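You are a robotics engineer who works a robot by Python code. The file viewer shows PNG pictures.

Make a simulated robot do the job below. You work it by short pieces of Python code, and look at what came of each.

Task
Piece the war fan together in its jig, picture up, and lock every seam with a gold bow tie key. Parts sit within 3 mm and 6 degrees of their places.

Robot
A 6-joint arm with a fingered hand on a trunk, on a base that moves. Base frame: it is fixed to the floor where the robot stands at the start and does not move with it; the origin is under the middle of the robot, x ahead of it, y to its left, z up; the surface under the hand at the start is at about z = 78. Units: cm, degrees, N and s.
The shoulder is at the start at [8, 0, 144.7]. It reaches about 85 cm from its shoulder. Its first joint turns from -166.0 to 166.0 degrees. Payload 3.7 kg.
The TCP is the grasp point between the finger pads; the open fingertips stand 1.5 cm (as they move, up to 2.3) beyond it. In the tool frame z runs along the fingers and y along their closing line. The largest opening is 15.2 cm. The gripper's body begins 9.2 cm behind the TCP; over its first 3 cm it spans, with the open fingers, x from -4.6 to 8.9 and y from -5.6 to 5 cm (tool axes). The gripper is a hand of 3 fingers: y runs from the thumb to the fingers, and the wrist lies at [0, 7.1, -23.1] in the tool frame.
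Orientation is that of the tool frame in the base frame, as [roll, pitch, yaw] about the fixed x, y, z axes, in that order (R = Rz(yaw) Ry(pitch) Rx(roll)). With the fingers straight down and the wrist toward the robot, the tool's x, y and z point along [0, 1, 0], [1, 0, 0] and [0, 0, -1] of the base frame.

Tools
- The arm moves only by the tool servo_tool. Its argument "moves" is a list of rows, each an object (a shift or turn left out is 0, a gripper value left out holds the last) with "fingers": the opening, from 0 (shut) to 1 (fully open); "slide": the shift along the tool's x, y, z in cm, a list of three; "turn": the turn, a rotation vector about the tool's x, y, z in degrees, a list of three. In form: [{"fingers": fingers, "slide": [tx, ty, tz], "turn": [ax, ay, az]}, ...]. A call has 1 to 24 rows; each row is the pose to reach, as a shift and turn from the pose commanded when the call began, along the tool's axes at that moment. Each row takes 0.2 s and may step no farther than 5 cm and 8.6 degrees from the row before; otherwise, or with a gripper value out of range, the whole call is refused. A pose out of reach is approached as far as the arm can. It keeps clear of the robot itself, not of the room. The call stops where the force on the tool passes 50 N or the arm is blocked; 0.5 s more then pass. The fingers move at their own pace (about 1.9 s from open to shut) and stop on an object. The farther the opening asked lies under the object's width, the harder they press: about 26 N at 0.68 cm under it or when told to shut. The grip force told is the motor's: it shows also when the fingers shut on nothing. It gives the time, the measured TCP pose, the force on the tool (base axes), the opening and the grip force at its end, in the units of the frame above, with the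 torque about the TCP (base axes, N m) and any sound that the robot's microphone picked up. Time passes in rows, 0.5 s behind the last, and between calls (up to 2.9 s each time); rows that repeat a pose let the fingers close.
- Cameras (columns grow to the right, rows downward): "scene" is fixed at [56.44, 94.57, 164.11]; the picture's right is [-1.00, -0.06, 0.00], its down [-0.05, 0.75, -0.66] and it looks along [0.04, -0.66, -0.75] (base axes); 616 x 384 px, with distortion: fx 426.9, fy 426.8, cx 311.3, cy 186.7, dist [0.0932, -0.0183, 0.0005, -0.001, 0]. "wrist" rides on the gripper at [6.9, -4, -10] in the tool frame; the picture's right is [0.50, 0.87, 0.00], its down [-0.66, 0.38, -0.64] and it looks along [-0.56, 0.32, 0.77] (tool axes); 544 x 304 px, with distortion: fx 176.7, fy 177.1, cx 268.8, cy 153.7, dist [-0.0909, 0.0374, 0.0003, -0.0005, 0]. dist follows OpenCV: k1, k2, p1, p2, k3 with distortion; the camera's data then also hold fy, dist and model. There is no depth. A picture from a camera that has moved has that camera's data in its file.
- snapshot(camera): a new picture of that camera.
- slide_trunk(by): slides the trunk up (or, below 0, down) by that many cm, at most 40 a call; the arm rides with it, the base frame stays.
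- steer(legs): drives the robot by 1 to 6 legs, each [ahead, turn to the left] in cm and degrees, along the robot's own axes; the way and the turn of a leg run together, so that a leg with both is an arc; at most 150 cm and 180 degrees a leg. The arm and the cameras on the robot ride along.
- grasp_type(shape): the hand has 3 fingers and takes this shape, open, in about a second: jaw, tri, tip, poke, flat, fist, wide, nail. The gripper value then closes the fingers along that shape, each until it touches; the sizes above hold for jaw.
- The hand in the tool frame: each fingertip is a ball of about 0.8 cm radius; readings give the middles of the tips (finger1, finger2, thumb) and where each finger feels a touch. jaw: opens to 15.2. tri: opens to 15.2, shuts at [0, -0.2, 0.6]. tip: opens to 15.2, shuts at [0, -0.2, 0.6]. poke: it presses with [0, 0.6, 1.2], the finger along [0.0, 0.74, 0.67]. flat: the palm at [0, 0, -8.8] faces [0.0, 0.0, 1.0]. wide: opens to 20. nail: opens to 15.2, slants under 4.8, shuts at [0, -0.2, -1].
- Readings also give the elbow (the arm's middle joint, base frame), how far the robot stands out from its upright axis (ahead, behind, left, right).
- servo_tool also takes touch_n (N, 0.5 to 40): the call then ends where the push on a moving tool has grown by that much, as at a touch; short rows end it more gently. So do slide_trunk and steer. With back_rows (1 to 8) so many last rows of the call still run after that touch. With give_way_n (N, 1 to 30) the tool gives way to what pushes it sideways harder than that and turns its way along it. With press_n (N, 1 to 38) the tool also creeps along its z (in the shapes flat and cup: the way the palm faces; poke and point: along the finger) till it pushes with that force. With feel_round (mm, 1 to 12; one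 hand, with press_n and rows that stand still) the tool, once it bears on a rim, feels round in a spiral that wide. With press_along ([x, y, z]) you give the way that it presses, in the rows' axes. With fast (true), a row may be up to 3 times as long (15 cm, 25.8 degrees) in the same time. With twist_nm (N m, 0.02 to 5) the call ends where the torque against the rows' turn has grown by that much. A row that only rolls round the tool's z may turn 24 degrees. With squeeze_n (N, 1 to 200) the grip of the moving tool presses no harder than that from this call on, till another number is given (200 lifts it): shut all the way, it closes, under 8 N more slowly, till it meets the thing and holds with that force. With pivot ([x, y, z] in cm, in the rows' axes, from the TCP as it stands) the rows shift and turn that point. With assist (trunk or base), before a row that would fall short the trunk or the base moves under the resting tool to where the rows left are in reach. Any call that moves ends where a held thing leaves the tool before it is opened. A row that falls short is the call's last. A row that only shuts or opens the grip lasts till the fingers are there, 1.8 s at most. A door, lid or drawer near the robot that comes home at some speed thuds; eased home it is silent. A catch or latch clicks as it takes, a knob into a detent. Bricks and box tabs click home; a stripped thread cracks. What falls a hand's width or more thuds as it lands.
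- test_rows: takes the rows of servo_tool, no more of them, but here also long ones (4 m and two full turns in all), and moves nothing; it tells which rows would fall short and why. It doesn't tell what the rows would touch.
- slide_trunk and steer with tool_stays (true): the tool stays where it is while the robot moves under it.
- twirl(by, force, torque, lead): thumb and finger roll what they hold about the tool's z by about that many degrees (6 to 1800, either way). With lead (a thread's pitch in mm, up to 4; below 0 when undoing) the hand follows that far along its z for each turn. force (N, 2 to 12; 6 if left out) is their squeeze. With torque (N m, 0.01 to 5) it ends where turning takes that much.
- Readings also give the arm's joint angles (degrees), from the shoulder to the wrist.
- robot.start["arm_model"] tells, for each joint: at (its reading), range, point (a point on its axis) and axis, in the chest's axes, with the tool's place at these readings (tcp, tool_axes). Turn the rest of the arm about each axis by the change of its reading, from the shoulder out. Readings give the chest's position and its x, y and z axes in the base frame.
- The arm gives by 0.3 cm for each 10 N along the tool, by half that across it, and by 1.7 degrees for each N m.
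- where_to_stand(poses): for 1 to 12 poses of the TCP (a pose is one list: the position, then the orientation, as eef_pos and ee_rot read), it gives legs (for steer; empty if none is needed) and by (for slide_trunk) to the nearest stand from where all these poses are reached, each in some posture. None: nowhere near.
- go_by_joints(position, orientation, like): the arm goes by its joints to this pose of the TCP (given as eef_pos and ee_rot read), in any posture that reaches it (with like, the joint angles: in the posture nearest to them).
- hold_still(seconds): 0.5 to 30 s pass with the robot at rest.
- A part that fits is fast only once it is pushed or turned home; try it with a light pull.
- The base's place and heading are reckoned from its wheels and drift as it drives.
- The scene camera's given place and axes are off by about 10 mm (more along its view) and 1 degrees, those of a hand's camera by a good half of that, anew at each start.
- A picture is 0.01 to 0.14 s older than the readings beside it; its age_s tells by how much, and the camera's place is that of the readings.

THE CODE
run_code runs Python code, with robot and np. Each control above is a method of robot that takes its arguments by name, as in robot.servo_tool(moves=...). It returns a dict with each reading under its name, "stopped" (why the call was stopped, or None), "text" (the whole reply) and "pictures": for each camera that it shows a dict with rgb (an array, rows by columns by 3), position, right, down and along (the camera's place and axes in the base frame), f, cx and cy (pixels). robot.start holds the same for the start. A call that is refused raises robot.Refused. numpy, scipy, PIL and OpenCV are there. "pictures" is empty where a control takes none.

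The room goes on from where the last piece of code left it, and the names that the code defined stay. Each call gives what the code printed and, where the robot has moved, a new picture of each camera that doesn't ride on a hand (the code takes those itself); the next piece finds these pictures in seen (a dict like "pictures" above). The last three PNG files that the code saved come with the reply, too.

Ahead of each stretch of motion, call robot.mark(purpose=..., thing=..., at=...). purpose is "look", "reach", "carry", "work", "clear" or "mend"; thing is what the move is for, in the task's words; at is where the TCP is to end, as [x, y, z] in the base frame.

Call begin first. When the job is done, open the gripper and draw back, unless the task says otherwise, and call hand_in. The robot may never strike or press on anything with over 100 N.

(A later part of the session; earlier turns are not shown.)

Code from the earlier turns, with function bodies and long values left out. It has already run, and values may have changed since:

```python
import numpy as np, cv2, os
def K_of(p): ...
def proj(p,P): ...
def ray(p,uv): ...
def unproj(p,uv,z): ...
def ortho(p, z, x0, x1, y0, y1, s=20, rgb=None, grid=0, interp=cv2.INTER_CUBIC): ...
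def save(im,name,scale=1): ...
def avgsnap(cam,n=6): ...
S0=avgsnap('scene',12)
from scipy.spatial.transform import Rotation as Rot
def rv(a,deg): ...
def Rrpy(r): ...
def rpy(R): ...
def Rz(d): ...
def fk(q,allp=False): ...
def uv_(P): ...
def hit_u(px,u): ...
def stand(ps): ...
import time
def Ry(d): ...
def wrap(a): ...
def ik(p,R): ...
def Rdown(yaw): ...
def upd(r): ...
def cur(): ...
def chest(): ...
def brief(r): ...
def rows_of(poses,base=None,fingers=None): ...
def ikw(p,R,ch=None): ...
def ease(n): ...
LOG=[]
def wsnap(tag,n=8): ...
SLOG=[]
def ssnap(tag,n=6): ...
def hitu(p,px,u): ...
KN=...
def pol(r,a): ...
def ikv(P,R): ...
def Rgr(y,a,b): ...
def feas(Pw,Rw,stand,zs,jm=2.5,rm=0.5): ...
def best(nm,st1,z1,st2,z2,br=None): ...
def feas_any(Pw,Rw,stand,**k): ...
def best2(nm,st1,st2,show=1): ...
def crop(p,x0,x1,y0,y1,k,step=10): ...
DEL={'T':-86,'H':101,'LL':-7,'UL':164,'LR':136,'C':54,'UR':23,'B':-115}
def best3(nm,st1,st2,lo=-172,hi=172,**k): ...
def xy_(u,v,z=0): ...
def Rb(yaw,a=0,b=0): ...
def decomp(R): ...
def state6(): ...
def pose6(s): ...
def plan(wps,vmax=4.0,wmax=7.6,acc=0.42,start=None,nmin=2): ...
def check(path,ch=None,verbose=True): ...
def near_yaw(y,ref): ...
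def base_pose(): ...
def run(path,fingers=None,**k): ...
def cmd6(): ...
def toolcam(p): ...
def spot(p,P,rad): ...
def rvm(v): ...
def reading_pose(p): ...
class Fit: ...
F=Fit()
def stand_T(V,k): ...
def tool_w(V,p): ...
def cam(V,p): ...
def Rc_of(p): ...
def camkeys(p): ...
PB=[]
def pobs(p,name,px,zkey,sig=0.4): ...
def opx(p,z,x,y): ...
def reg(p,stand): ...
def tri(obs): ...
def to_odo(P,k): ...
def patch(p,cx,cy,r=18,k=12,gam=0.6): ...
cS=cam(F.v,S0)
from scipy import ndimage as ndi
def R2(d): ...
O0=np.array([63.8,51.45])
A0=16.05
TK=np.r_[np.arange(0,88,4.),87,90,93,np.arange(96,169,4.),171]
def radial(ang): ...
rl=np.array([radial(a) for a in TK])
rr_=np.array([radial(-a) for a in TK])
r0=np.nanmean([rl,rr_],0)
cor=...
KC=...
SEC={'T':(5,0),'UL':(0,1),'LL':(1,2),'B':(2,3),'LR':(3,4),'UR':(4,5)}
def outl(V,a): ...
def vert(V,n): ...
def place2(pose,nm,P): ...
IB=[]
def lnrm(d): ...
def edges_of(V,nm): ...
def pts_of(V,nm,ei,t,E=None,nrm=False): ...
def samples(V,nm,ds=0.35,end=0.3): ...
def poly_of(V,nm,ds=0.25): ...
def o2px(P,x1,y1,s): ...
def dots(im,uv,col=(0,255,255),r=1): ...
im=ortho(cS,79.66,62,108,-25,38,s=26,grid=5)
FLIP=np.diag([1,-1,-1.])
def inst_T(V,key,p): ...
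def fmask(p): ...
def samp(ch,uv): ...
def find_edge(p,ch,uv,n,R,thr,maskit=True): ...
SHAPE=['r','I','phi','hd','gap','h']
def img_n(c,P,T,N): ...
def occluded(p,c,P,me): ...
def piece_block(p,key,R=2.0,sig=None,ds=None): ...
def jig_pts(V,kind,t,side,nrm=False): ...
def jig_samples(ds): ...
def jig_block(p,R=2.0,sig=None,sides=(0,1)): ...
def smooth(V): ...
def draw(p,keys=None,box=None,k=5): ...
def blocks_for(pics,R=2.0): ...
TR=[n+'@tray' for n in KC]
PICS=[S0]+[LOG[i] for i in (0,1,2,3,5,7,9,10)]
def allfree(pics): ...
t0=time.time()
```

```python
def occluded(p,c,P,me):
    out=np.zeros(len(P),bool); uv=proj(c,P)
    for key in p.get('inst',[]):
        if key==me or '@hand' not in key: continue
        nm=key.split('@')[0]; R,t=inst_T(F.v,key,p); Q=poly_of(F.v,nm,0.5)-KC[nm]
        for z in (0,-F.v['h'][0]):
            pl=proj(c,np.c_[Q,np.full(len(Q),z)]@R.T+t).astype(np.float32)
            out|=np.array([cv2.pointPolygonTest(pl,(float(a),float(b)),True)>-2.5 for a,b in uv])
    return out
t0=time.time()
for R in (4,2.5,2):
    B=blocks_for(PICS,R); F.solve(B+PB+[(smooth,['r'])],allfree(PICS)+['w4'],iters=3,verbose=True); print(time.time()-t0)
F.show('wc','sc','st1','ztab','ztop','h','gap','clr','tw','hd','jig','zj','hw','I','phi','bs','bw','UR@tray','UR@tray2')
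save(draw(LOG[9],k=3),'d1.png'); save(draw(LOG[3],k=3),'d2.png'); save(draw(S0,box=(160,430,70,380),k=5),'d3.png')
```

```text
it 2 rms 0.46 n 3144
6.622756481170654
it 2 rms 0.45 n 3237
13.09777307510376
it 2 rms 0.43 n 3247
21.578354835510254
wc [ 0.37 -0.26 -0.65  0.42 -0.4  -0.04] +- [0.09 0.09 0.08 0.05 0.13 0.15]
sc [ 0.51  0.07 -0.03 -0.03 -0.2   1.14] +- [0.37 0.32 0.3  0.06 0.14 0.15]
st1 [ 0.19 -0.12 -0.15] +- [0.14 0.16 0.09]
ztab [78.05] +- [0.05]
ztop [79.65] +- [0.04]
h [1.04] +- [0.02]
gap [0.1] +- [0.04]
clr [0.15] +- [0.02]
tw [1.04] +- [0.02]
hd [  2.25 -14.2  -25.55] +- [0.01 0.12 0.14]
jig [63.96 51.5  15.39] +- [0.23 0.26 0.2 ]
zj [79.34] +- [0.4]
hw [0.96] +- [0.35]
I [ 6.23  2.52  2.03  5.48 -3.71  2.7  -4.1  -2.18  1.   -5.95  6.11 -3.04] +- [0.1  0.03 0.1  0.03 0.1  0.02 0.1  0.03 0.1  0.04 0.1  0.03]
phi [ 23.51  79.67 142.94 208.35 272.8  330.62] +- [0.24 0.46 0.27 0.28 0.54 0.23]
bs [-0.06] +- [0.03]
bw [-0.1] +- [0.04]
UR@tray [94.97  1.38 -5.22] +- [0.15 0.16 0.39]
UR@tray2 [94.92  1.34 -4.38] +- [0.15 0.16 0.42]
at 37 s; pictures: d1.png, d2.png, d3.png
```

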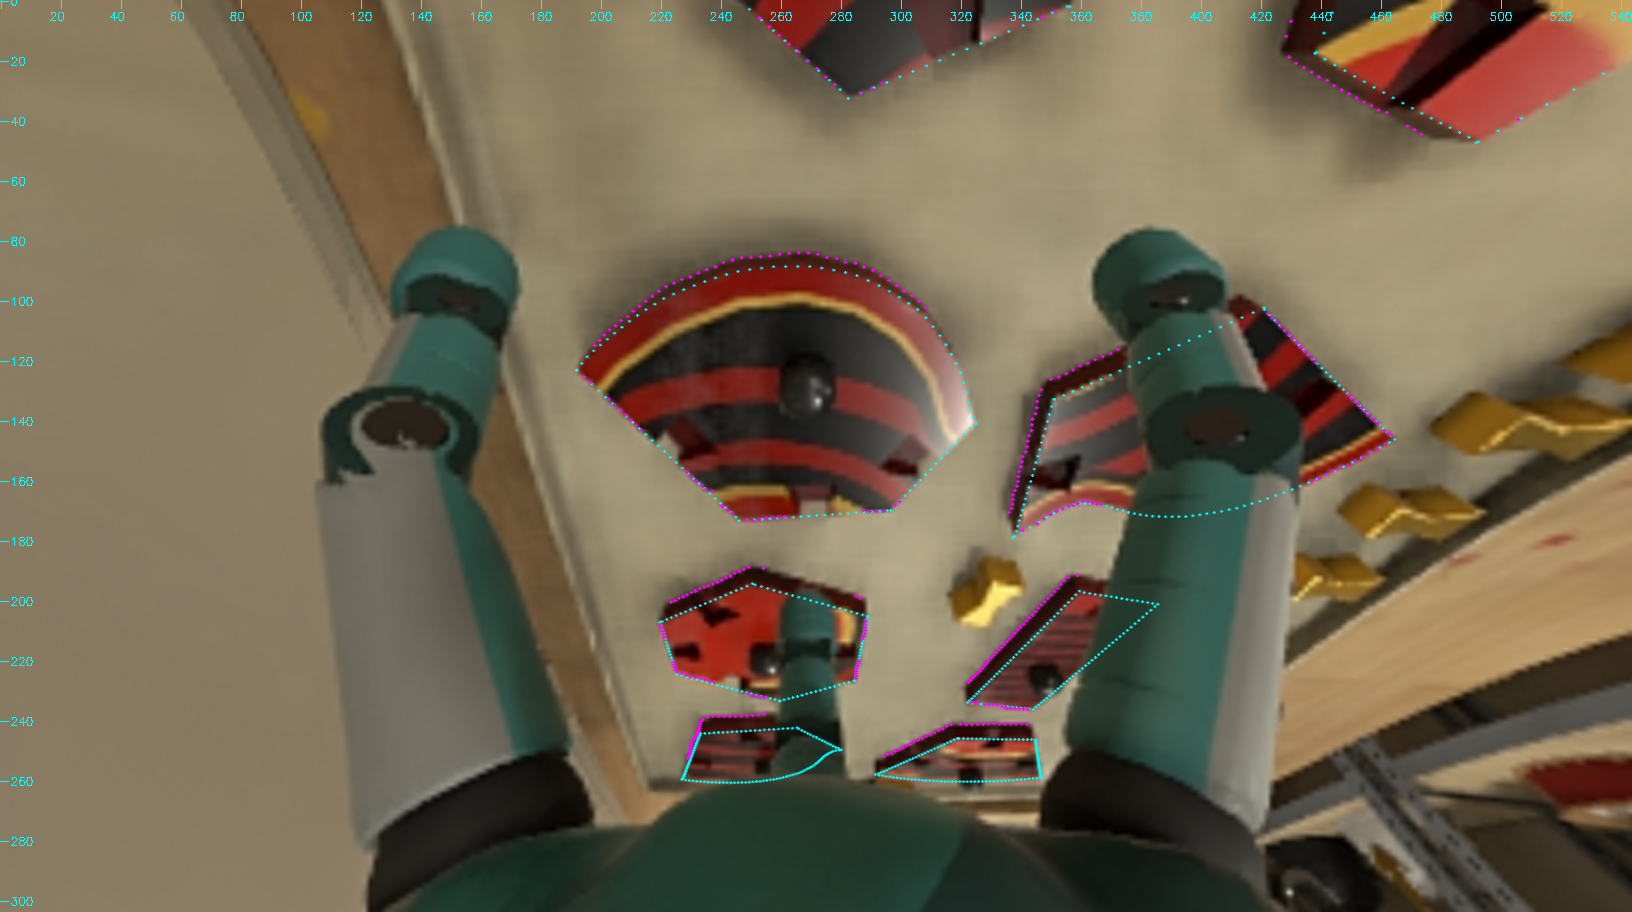

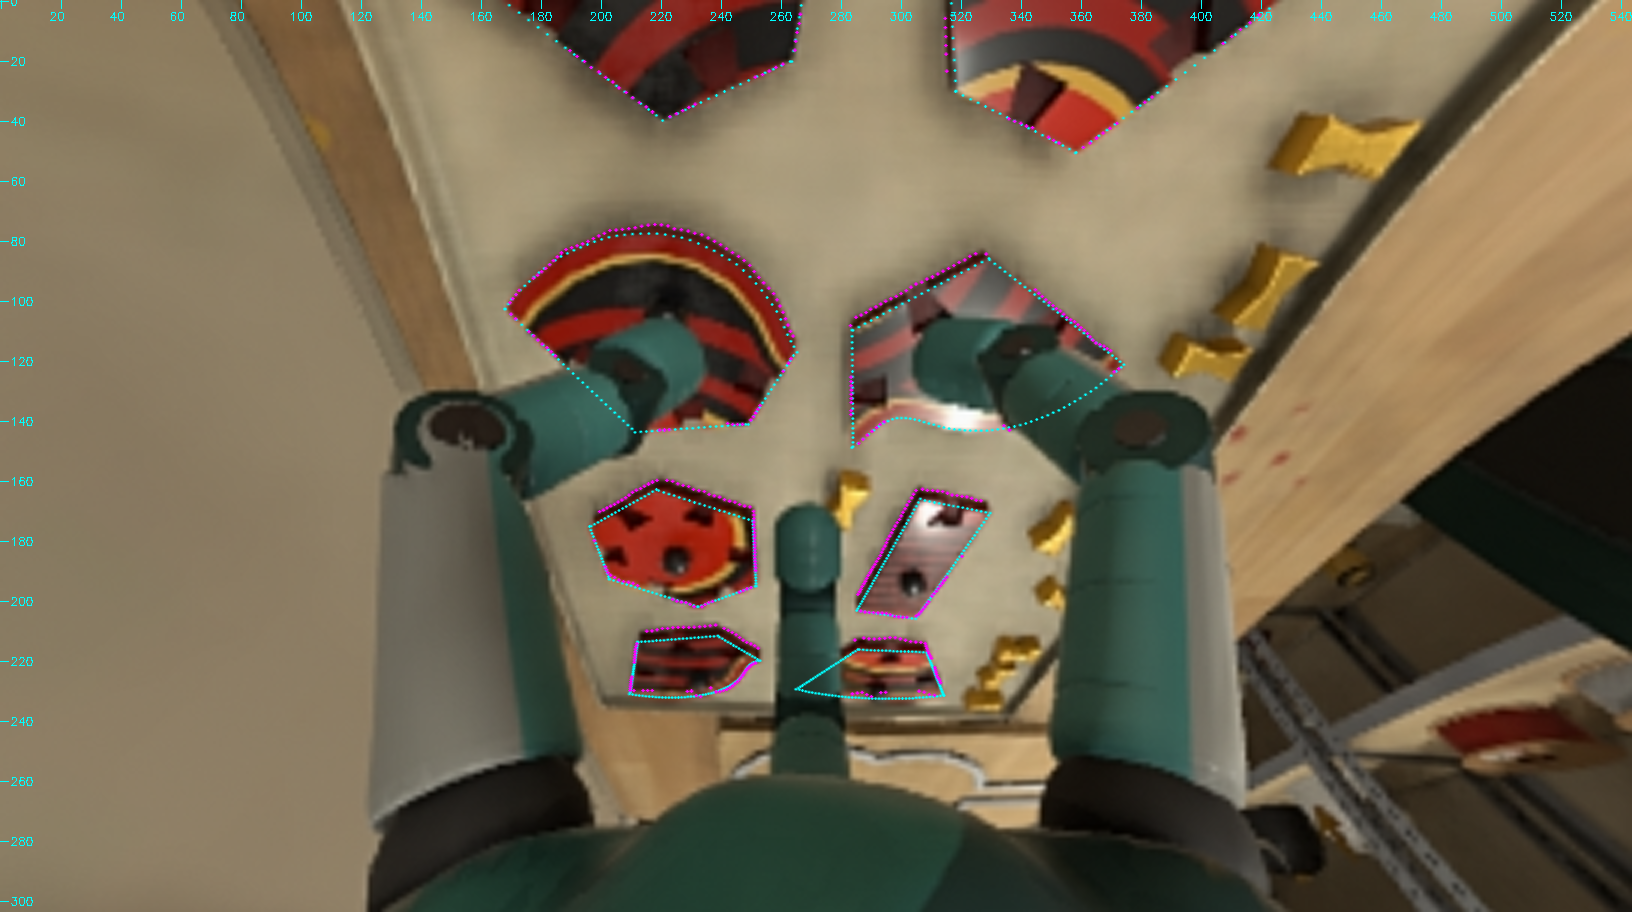

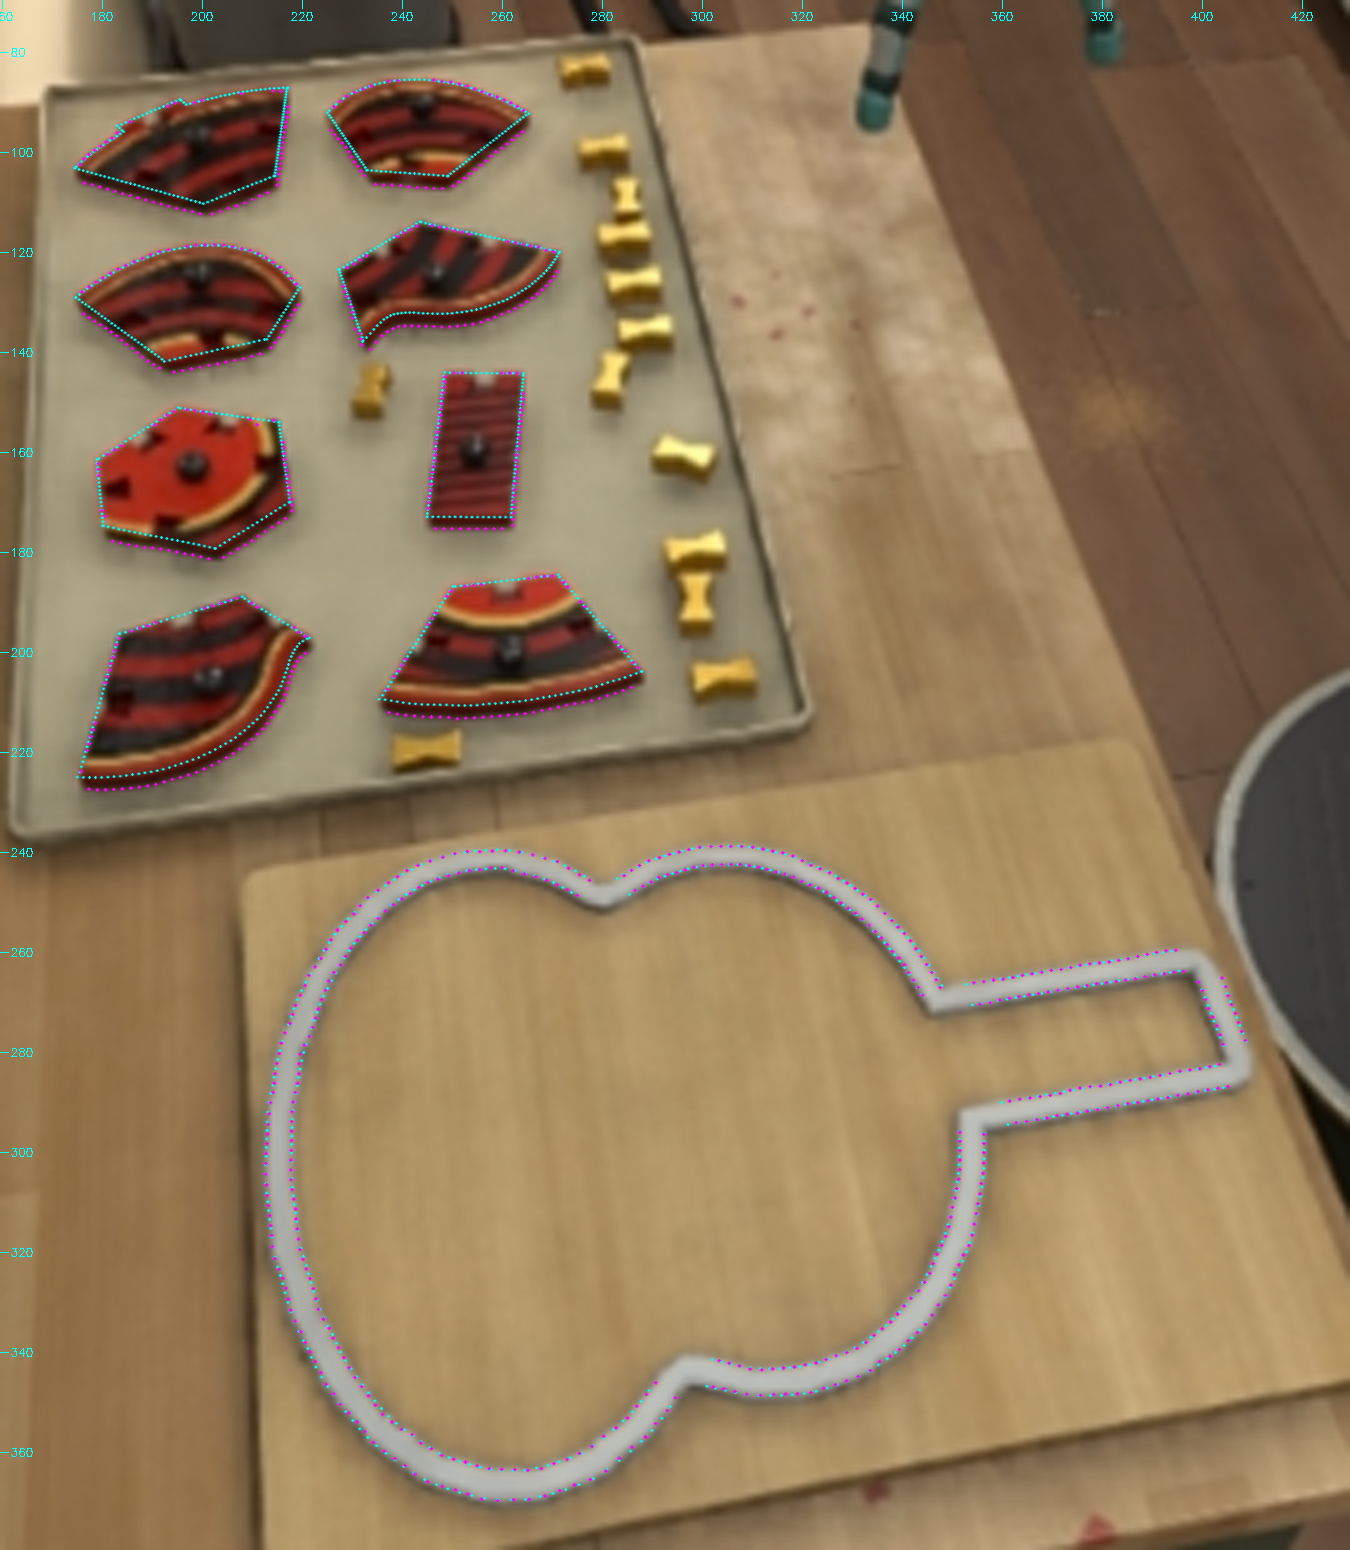

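```python
def centroid(P):
    x,y=P.T; x1,y1=np.roll(x,-1),np.roll(y,-1); cr=x*y1-x1*y; A=cr.sum()/2
    return np.array([((x+x1)*cr).sum(),((y+y1)*cr).sum()])/(6*A),A
cS=cam(F.v,S0)
def to_fan(pose,nm,P): return (np.asarray(P)[:2]-pose[:2])@R2(pose[2])+KC[nm]
for nm in KC: print(nm,*centroid(poly_of(F.v,nm)))
zk=F.v['ztop'][0]+0.8
for nm,i,px in [('UR',9,(268.5,128.5)),('UR',10,(268.8,138.8)),('C',3,(225.2,185.9)),('H',3,(303.4,193.2)),('LL',7,(404.5,166)),('T',9,(323.5,258.5))]:
    key=nm+('@tray2' if nm=='UR' else '@tray'); print(nm,i,to_fan(F.v[key],nm,unproj(cam(F.v,LOG[i]),px,zk)).round(2))
ims=[]
for nm in KC:
    c,_=centroid(poly_of(F.v,nm)); P=np.r_[place2(F.v[nm+'@tray'],nm,c),zk]; u,v=proj(cS,P)
    im=np.ascontiguousarray(np.clip(patch(S0,u,v,10,20),0,255).astype(np.uint8)); cv2.circle(im,(int((u-int(u)+10.5)*20),int((v-int(v)+10.5)*20)),int(0.8*427/np.linalg.norm(P-cS['position'])*20),(0,255,255),1); ims.append(im)
save(np.vstack([np.hstack(ims[:4]),np.hstack(ims[4:])]),'c1.png')
```

```text
T [10.66052741 -0.53893261] 75.15143630869981
UL [7.02726578 8.18808117] 87.10054020163938
LL [-3.59504308  7.77642269] 77.364931706001
B [-9.34271842  0.68191821] 96.94435692131849
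LR [-4.9154666  -7.38709913] 79.83064482243711
UR [ 6.23141168 -8.57952951] 86.17302202363773
C [ 1.23902623 -0.15986904] 82.2830898443784
H [-1.99008614e+01  2.71147489e-04] 50.806428165037204
UR 9 [  6.43 -10.11]
UR 10 [  6.42 -10.05]
C 3 [ 1.62 -0.56]
H 3 [-20.47   0.31]
LL 7 [-2.91  8.21]
T 9 [10.93 -0.7 ]
at 37 s; pictures: c1.png
```

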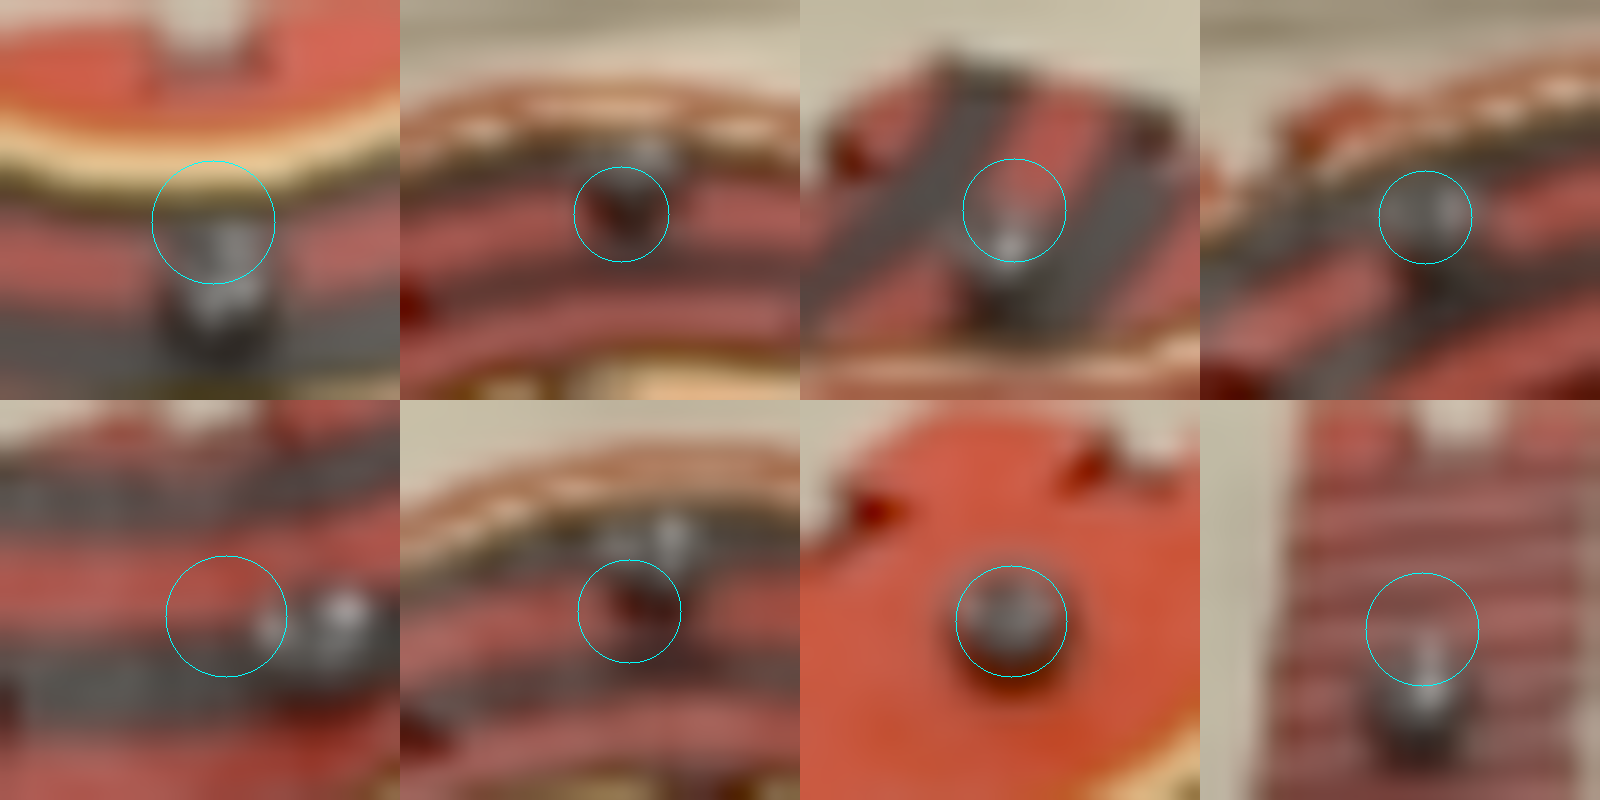

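```python
pk={'T':(218,295),'UL':(632,185),'LL':(1005,280),'B':(1432,222),'LR':(322,632),'UR':(648,563),'C':(1012,636),'H':(1418,708)}
KB=[]; F.add('hk',0.7,0.3)
def kobs(p,key,px,sig):
    nm=key.split('@')[0]; px=np.array(px,float)
    def fn(V):
        R,t=inst_T(V,key,p); return (proj(cam(V,p),R@np.r_[V['k_'+nm]-KC[nm],V['hk']]+t)-px)/sig
    KB.append((fn,['k_'+nm,'hk']))
for nm in KC:
    c,_=centroid(poly_of(F.v,nm)); F.add('k_'+nm,c,3); u,v=proj(cS,np.r_[place2(F.v[nm+'@tray'],nm,c),zk])
    kobs(S0,nm+'@tray',(int(u)-10.5+(pk[nm][0]%400)/20,int(v)-10.5+(pk[nm][1]%400)/20),0.5)
for key,i,px in [('UR@tray2',9,(268.5,128.5)),('UR@tray2',10,(268.8,138.8)),('C@tray',3,(225.2,185.9)),('H@tray',3,(303.4,193.2)),('LL@tray',7,(404.5,166)),('T@tray',9,(323.5,258.5)),('H@tray',9,(348,226)),('C@tray',1,(224.5,247))]:
    kobs(LOG[i],key,px,0.8)
F.solve(KB,['hk']+['k_'+n for n in KC],verbose=True); F.show('hk',*['k_'+n for n in KC])
# move each piece's origin to its knob
def reorigin(nm,new):
    for k in F.v:
        if k.startswith(nm+'@') and 'hand' not in k:
            F.v[k][:2]=place2(F.v[k],nm,new); F.m[k][:2]=F.v[k][:2]
    KC[nm]=np.array(new,float)
for nm in KC: reorigin(nm,F.v['k_'+nm])
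for nm in KC: print(nm,F.v[nm+'@tray'].round(2))
def hand_from(p,key):
    R,t=inst_T(F.v,key,p); tt,Rt=tool_w(F.v,p); M=Rt.T@R
    yaw=np.degrees(np.arctan2((FLIP@M)[1,0],(FLIP@M)[0,0])); e=np.degrees(Rot.from_matrix(M@(FLIP@Rz(yaw)).T).as_rotvec())
    return np.r_[Rt.T@(t-tt),e[:2],yaw]
LOG[12]['inst']=['UR@tray2','B@tray','LL@tray','UL@tray']
F.solve(blocks_for([LOG[12]],2.5),['w12'],verbose=True)
h0=hand_from(LOG[12],'UR@tray2'); print(h0.round(2))
F.add('UR@hand',h0,[.06,.06,.06,2,2,2],over=True)
LOG[13]['inst']=['UR@hand','B@tray','LL@tray','UL@tray']
for R in (3,2): F.solve(blocks_for([LOG[13]],R),['w13','UR@hand'],verbose=True)
F.show('UR@hand'); save(draw(LOG[13],box=(150,390,70,220),k=6),'d1.png')
```

```text
it 3 rms 0.44 n 30
hk [0.51] +- [0.05]
k_T [11.61 -0.55] +- [0.16 0.11]
k_UL [7.64 9.18] +- [0.18 0.26]
k_LL [-3.22  8.57] +- [0.08 0.1 ]
k_B [-9.54  0.86] +- [0.25 0.18]
k_LR [-4.36 -8.36] +- [0.14 0.15]
k_UR [ 6.36 -9.9 ] +- [0.05 0.06]
k_C [ 1.36 -0.19] +- [0.12 0.12]
k_H [-2.104e+01 -1.000e-02] +- [0.13 0.1 ]
T [ 73.25  26.74 104.98]
UL [  85.59  -17.98 -145.31]
LL [81.93 -1.69 25.04]
B [ 99.   -13.47 135.06]
LR [  87.81   29.56 -115.23]
UR [95.74 -0.22 -5.22]
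C [ 92.26  15.27 -35.54]
H [ 77.37  12.59 -85.05]
it 3 rms 0.59 n 143
[-7.000e-02  1.000e-01 -1.900e-01 -1.800e-01  1.400e-01  9.584e+01]
it 3 rms 0.37 n 152
it 2 rms 0.37 n 156
UR@hand [-0.000e+00  7.000e-02 -1.800e-01  1.260e+00  1.020e+00  9.697e+01] +- [0.02 0.03 0.04 0.33 0.42 0.53]
at 37 s; pictures: d1.png
```

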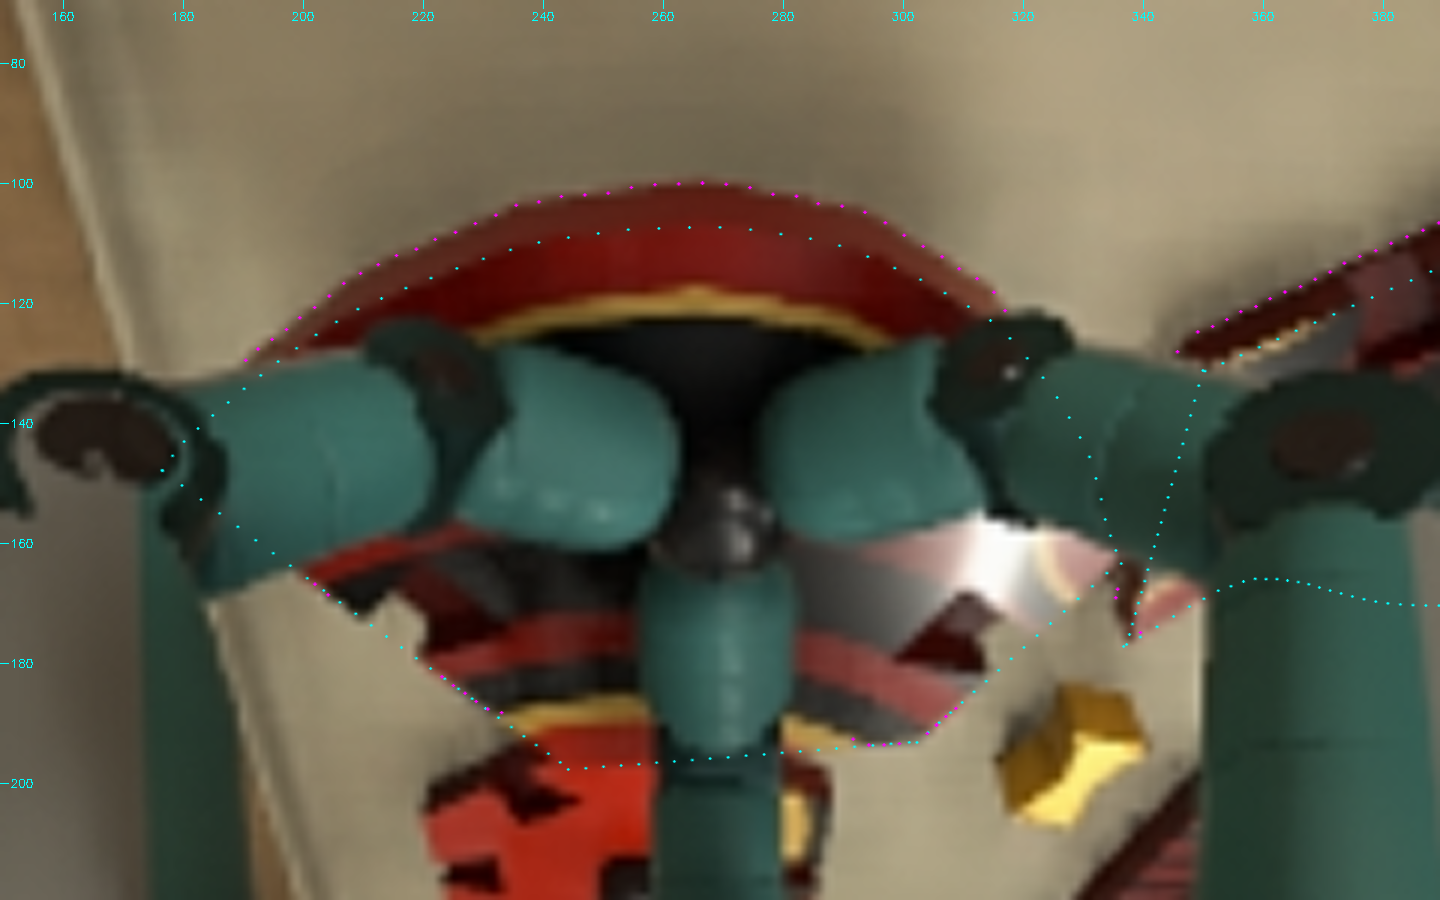

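```python
STAND=[1]
def nominal(nm,d=(0,0,0)):
    j=F.v['jig']; return np.r_[j[:2]+R2(j[2])@(KC[nm]+np.array(d[:2])),j[2]+d[2]]
def tool_for(key,pose,ztop,level=False):
    """odometry-frame 6-vector of the tool that puts the held piece at pose (x,y,yaw), top face at ztop"""
    e=F.v[key]; M=rvm([e[3],e[4],0])@FLIP@Rz(e[5])
    Rt=Rz(pose[2])@M.T if level else Rdown(pose[2]-e[5])
    t=np.array([pose[0],pose[1],ztop])-Rt@e[:3]
    Rs,ts=stand_T(F.v,STAND[0]); t=Rs.T@(t-ts); Rt=Rs.T@Rt
    return np.r_[t,decomp(Rt)]
def unwrap_to(s,ref): s=np.array(s,float); s[3]=near_yaw(s[3],ref); return s
s0=cmd6()
tg=unwrap_to(tool_for('UR@hand',nominal('UR'),82.2),s0[3]); print(tg.round(2),F.v['zj']+F.v['hw'])
mid=(s0+tg)/2; mid[:2]+=[2.0,1.0]; mid[2]=85
pre=tg+np.r_[2.2,-3.2,1.8,-1.5,0,0]
path=plan([mid,pre,tg],vmax=3.2,start=s0); check(path)
robot.mark(purpose='carry',thing='upper right piece of the war fan',at=[float(tg[0]),float(tg[1]),80.2])
r=run(path)
def wpic(tag,inst,n=10):
    w=wsnap(tag,n); reg(w,STAND[0]); F.sd[w['id']]=np.array([.1,.1,.1,.1,.1,.1]); w['inst']=list(inst); return w
def spic(tag,inst,w=None,n=4):
    s=ssnap(tag,n); s['id']='s%d'%(len(SLOG)-1); s['inst']=list(inst)
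    if w is not None: s['wpic']=w
    return s
F.add('UR@hand2',F.v['UR@hand'],[.05,.05,.05,2,2,2],over=True)
w=wpic('UR over jig',['UR@hand2','jig']); s=spic('UR over jig',['UR@hand2'],w)
save(draw(w,k=3),'d1.png')
```

```text
[ 72.46  43.89  82.02 -81.43   0.     0.  ] [80.2960195]
n 18 reach margin -0.2 j6 min -86.8 j7 -161..-124 (max abs 161) elbow z 97.0 j2max 77 j4 14..64
{'stopped': None, 'time': 40.9, 'eef_pos': [72.36, 43.51, 81.96], 'ee_rot': [-179.9, -0.2, -81.7], 'wrist_force': [0.3, 0.5, -0.9], 'torque': [-0.03, 0.0, -0.03], 'gripper_width': 1.45, 'grip_force': 4.8, 'joint angles': [-57.6, 78.8, 0.0, 10.1, -33.0, -64.4, -122.3]}
at 41 s; pictures: scene, d1.png
```

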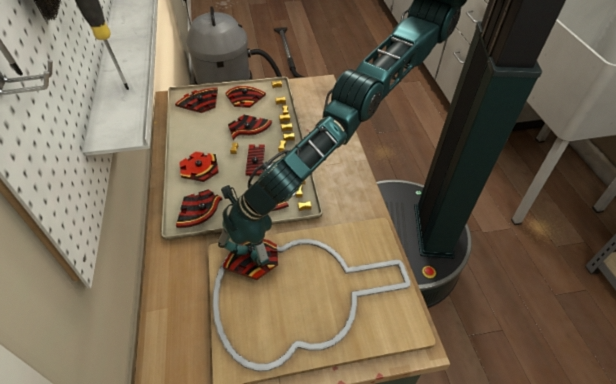

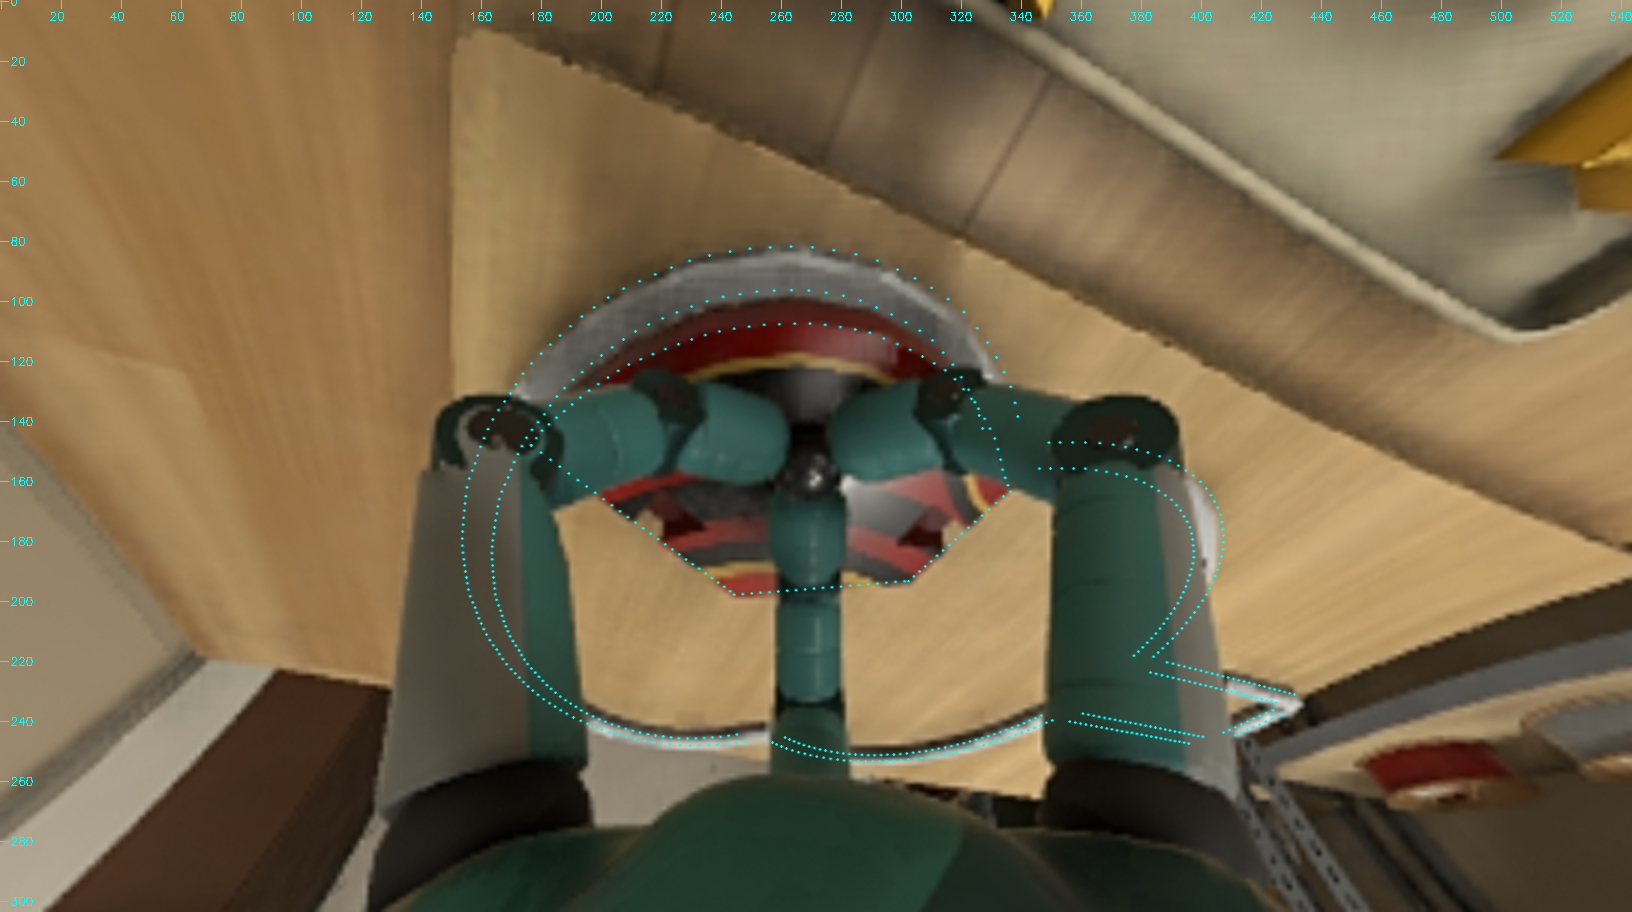

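```python
w=LOG[-1]; s=SLOG[-1]
PICS+= [LOG[12],LOG[13],w,s]
for R in (3,2):
    B=blocks_for(PICS,R); F.solve(B+PB+[(smooth,['r'])],allfree(PICS)+['w4'],iters=3,verbose=True)
F.show('wc','sc','st1','ztab','ztop','h','gap','clr','tw','hd','jig','zj','hw','I','phi','bs','bw','UR@hand','UR@hand2',w['id'])
save(draw(w,box=(150,440,70,260),k=6),'d1.png'); save(draw(s,['UR@hand2','jig'],box=(200,330,210,310),k=10),'d2.png')
for lv in (False,True):
    tg=tool_for('UR@hand2',nominal('UR'),F.v['zj'][0]+F.v['h'][0],lv); print(tg.round(2))
    c,Rc=chest()
    for z in (c[2],108,105): check([tg],(np.r_[c[:2],z],Rc))
```

```text
it 2 rms 0.48 n 3721
it 2 rms 0.44 n 3703
wc [ 0.35 -0.21 -0.64  0.42 -0.38 -0.03] +- [0.05 0.06 0.05 0.04 0.08 0.09]
sc [ 0.57  0.22  0.1  -0.02 -0.21  1.14] +- [0.25 0.21 0.2  0.05 0.1  0.1 ]
st1 [ 0.33 -0.17 -0.15] +- [0.11 0.13 0.09]
ztab [78.01] +- [0.04]
ztop [79.63] +- [0.03]
h [1.05] +- [0.02]
gap [0.1] +- [0.02]
clr [0.14] +- [0.02]
tw [1.05] +- [0.01]
hd [  2.26 -14.19 -25.56] +- [0.01 0.08 0.09]
jig [63.99 51.61 15.38] +- [0.17 0.13 0.14]
zj [79.36] +- [0.34]
hw [0.97] +- [0.33]
I [ 6.26  2.54  2.05  5.49 -3.69  2.7  -4.08 -2.19  1.02 -5.95  6.14 -3.04] +- [0.07 0.02 0.06 0.03 0.07 0.02 0.07 0.02 0.06 0.03 0.07 0.02]
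phi [ 23.5   79.61 142.94 208.39 272.96 330.67] +- [0.2  0.31 0.19 0.23 0.34 0.16]
bs [-0.07] +- [0.03]
bw [-0.13] +- [0.04]
UR@hand [-4.000e-02  1.300e-01 -1.900e-01  1.290e+00  1.440e+00  9.753e+01] +- [0.04 0.04 0.05 0.35 0.46 0.59]
UR@hand2 [-0.000e+00  2.000e-02 -2.200e-01 -1.600e-01  2.300e-01  9.764e+01] +- [0.04 0.04 0.04 0.28 0.31 0.39]
w14 [ 0.01 -0.03  0.01 -0.01 -0.06  0.04] +- [0.08 0.09 0.08 0.1  0.08 0.09]
[ 72.3   44.05  80.19 -82.11   0.     0.  ]
n 1 reach margin -0.5 j6 min -65.3 j7 -122..-122 (max abs 122) elbow z 107.2 j2max 76 j4 14..14
n 1 reach margin -0.0 j6 min -68.6 j7 -124..-124 (max abs 124) elbow z 105.3 j2max 80 j4 14..14
n 1 reach margin 0.1 j6 min -74.7 j7 -128..-128 (max abs 128) elbow z 102.0 j2max 79 j4 21..21
[ 72.3   44.05  80.19 -82.11   0.16  -0.23]
n 1 reach margin -0.4 j6 min -65.0 j7 -122..-122 (max abs 122) elbow z 107.2 j2max 76 j4 14..14
n 1 reach margin 0.1 j6 min -71.2 j7 -126..-126 (max abs 126) elbow z 103.7 j2max 77 j4 20..20
n 1 reach margin 0.2 j6 min -75.7 j7 -129..-129 (max abs 129) elbow z 101.3 j2max 78 j4 24..24
at 41 s; pictures: d1.png, d2.png
```

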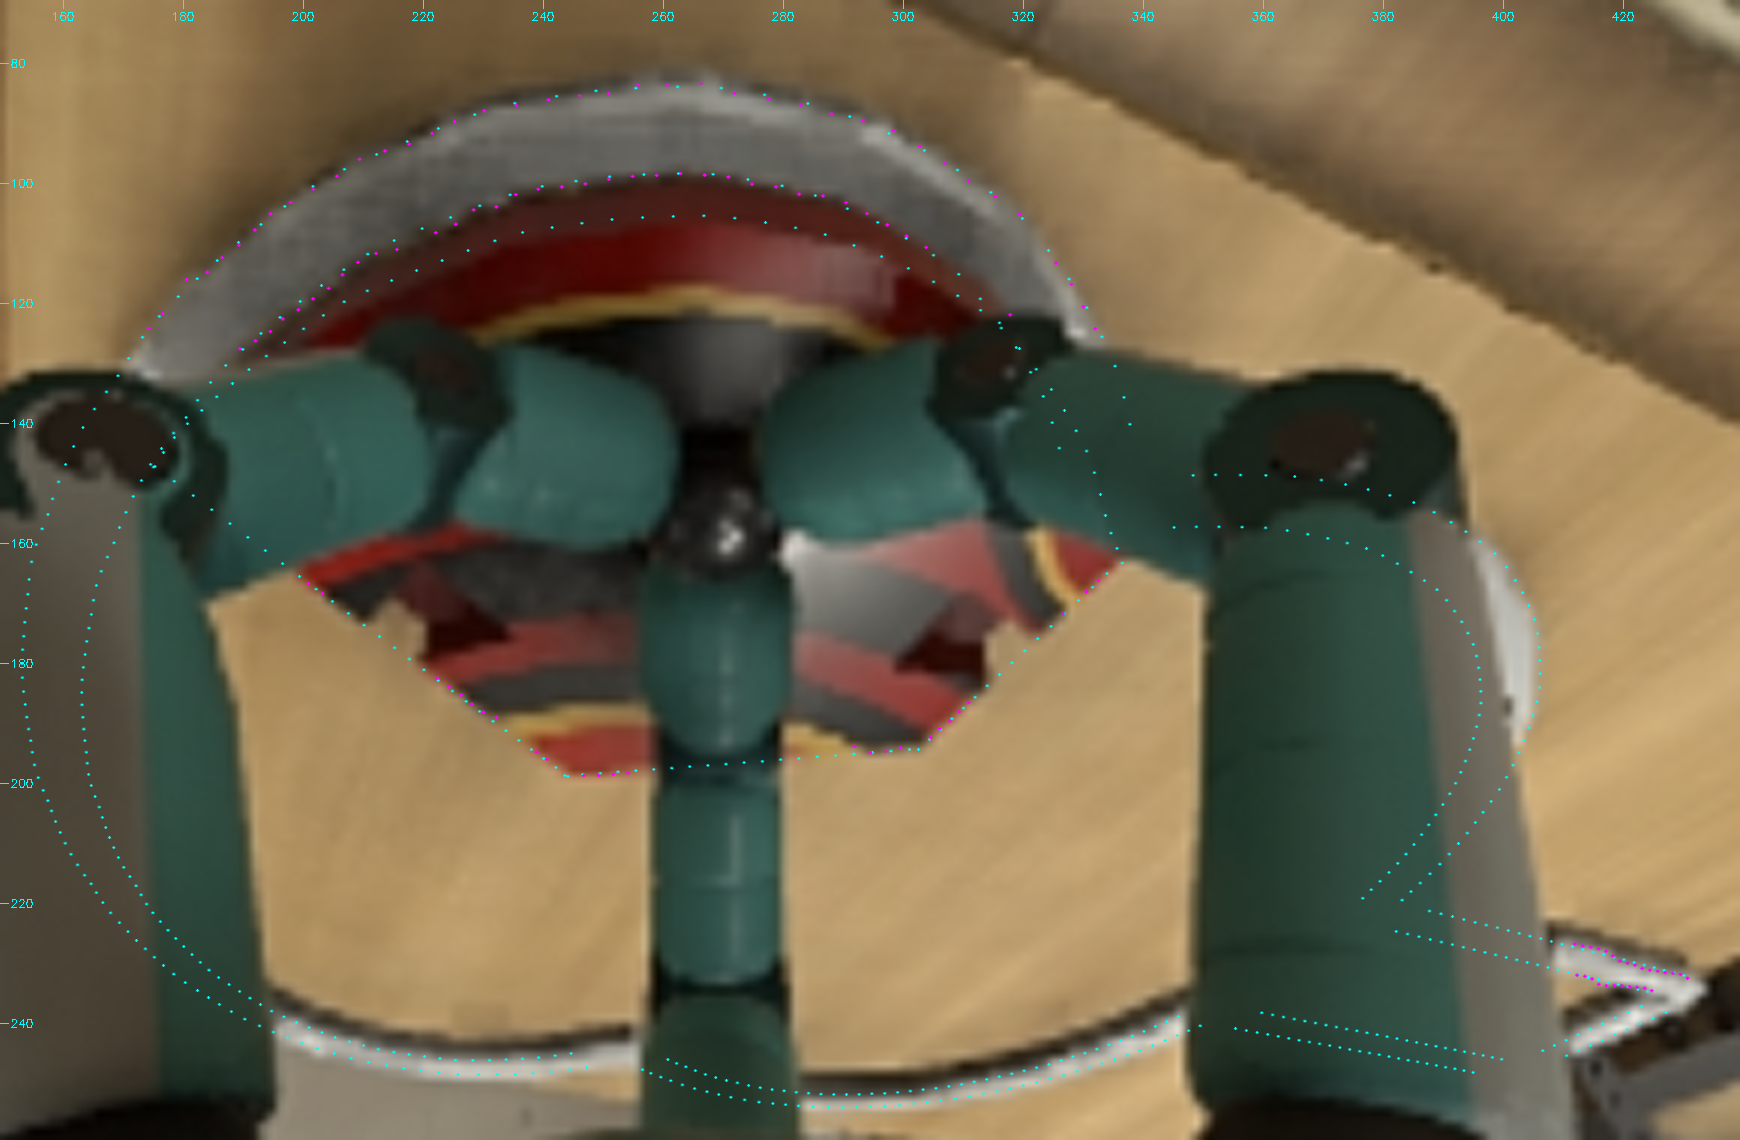

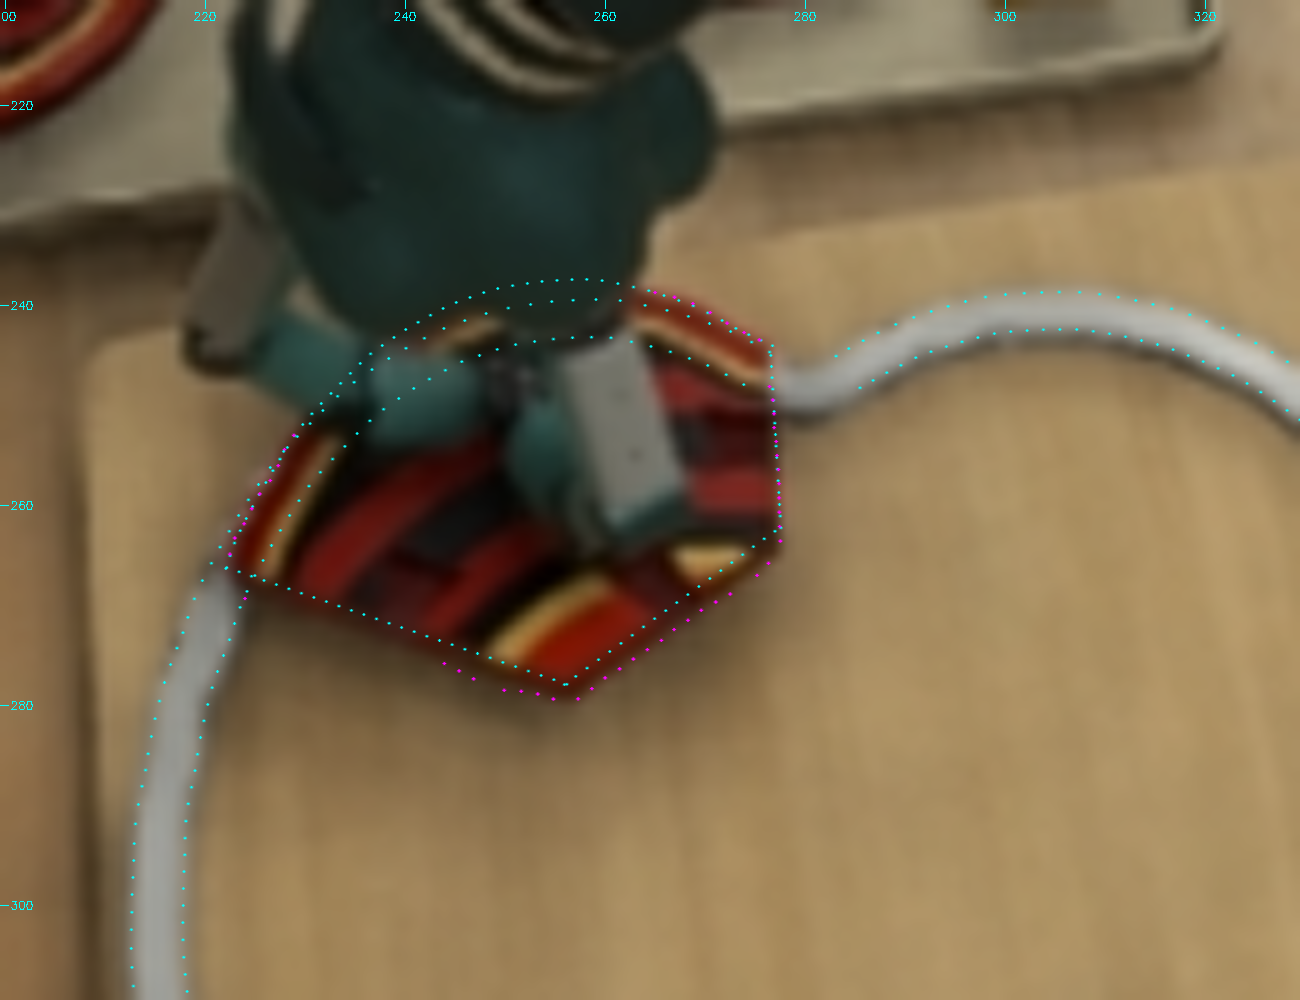

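```python
def fan_view(items,s=34,box=(-16,16,-17,17),pad=0.0):
    x0,x1,y0,y1=box
    xs=x1-(np.arange(int((x1-x0)*s))+.5)/s; ys=y1-(np.arange(int((y1-y0)*s))+.5)/s
    X,Y=np.meshgrid(xs,ys,indexing='ij'); out=np.zeros(X.shape+(3,),np.float32)+60
    for p,key in items:
        nm=key.split('@')[0]; R,t=inst_T(F.v,key,p); c=cam(F.v,p)
        uv=proj(c,np.stack([X-KC[nm][0],Y-KC[nm][1],0*X],-1)@R.T+t).astype(np.float32)
        im=cv2.remap(p['rgb'],uv[...,0],uv[...,1],cv2.INTER_CUBIC)
        m=np.zeros(X.shape,np.uint8); cv2.fillPoly(m,[np.round(o2px(poly_of(F.v,nm),x1,y1,s)).astype(np.int32)],1)
        out[m>0]=im[m>0]
    return np.ascontiguousarray(np.clip(out,0,255))
im=fan_view([(S0,n+'@tray') for n in KC if n!='UR']+[(LOG[9],'UR@tray2')],s=38)
im=np.ascontiguousarray((255*(im/255)**0.7).astype(np.uint8))
for x in range(-15,16,5):
    for y in range(-15,16,5): dots(im,[o2px(np.array([x,y]),16,17,38)],r=2)
save(im,'o1.png')
# radial profile about the sun on the upper right piece
p=LOG[9]; R,t=inst_T(F.v,'UR@tray2',p); c=cam(F.v,p)
for nm,pp,key,ang in [('UR',LOG[9],'UR@tray2',-55),('UR',LOG[9],'UR@tray2',-85),('LR',S0,'LR@tray',-140),('T',S0,'T@tray',15),('LL',LOG[7],'LL@tray',140)]:
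    R,t=inst_T(F.v,key,pp); c=cam(F.v,pp); rr=np.arange(3,19,0.05); P=np.array([3.6,0])+np.outer(rr,pol(1,ang))
    uv=proj(c,np.c_[P-KC[nm],0*rr]@R.T+t); red=samp(pp['rgb'][...,0]-pp['rgb'][...,1],uv)
    g=np.gradient(ndi.gaussian_filter1d(red,2)); e=[(round(rr[i],2),int(np.sign(g[i]))) for i in range(1,len(g)-1) if abs(g[i])>3 and abs(g[i])>=abs(g[i-1]) and abs(g[i])>abs(g[i+1])]
    print(nm,ang,[(float(a),b) for a,b in e])
```

```text
UR -55 [(4.0, 1), (5.25, -1), (5.8, -1), (6.8, 1), (7.75, -1), (9.4, 1), (10.55, -1), (12.2, 1), (13.05, -1)]
UR -85 [(6.05, -1), (6.8, 1), (7.75, -1), (9.35, 1), (10.6, -1), (12.4, 1), (13.45, -1)]
LR -140 [(9.3, 1), (10.65, -1), (12.55, 1), (13.8, -1), (15.15, 1), (16.35, -1)]
T 15 [(3.2, 1), (5.2, -1), (6.7, 1), (7.85, -1), (10.0, 1), (11.35, -1)]
LL 140 [(6.85, 1), (7.85, -1), (9.4, 1), (10.55, -1), (12.55, 1), (13.75, -1), (15.3, 1), (16.15, -1)]
at 41 s; pictures: o1.png
```

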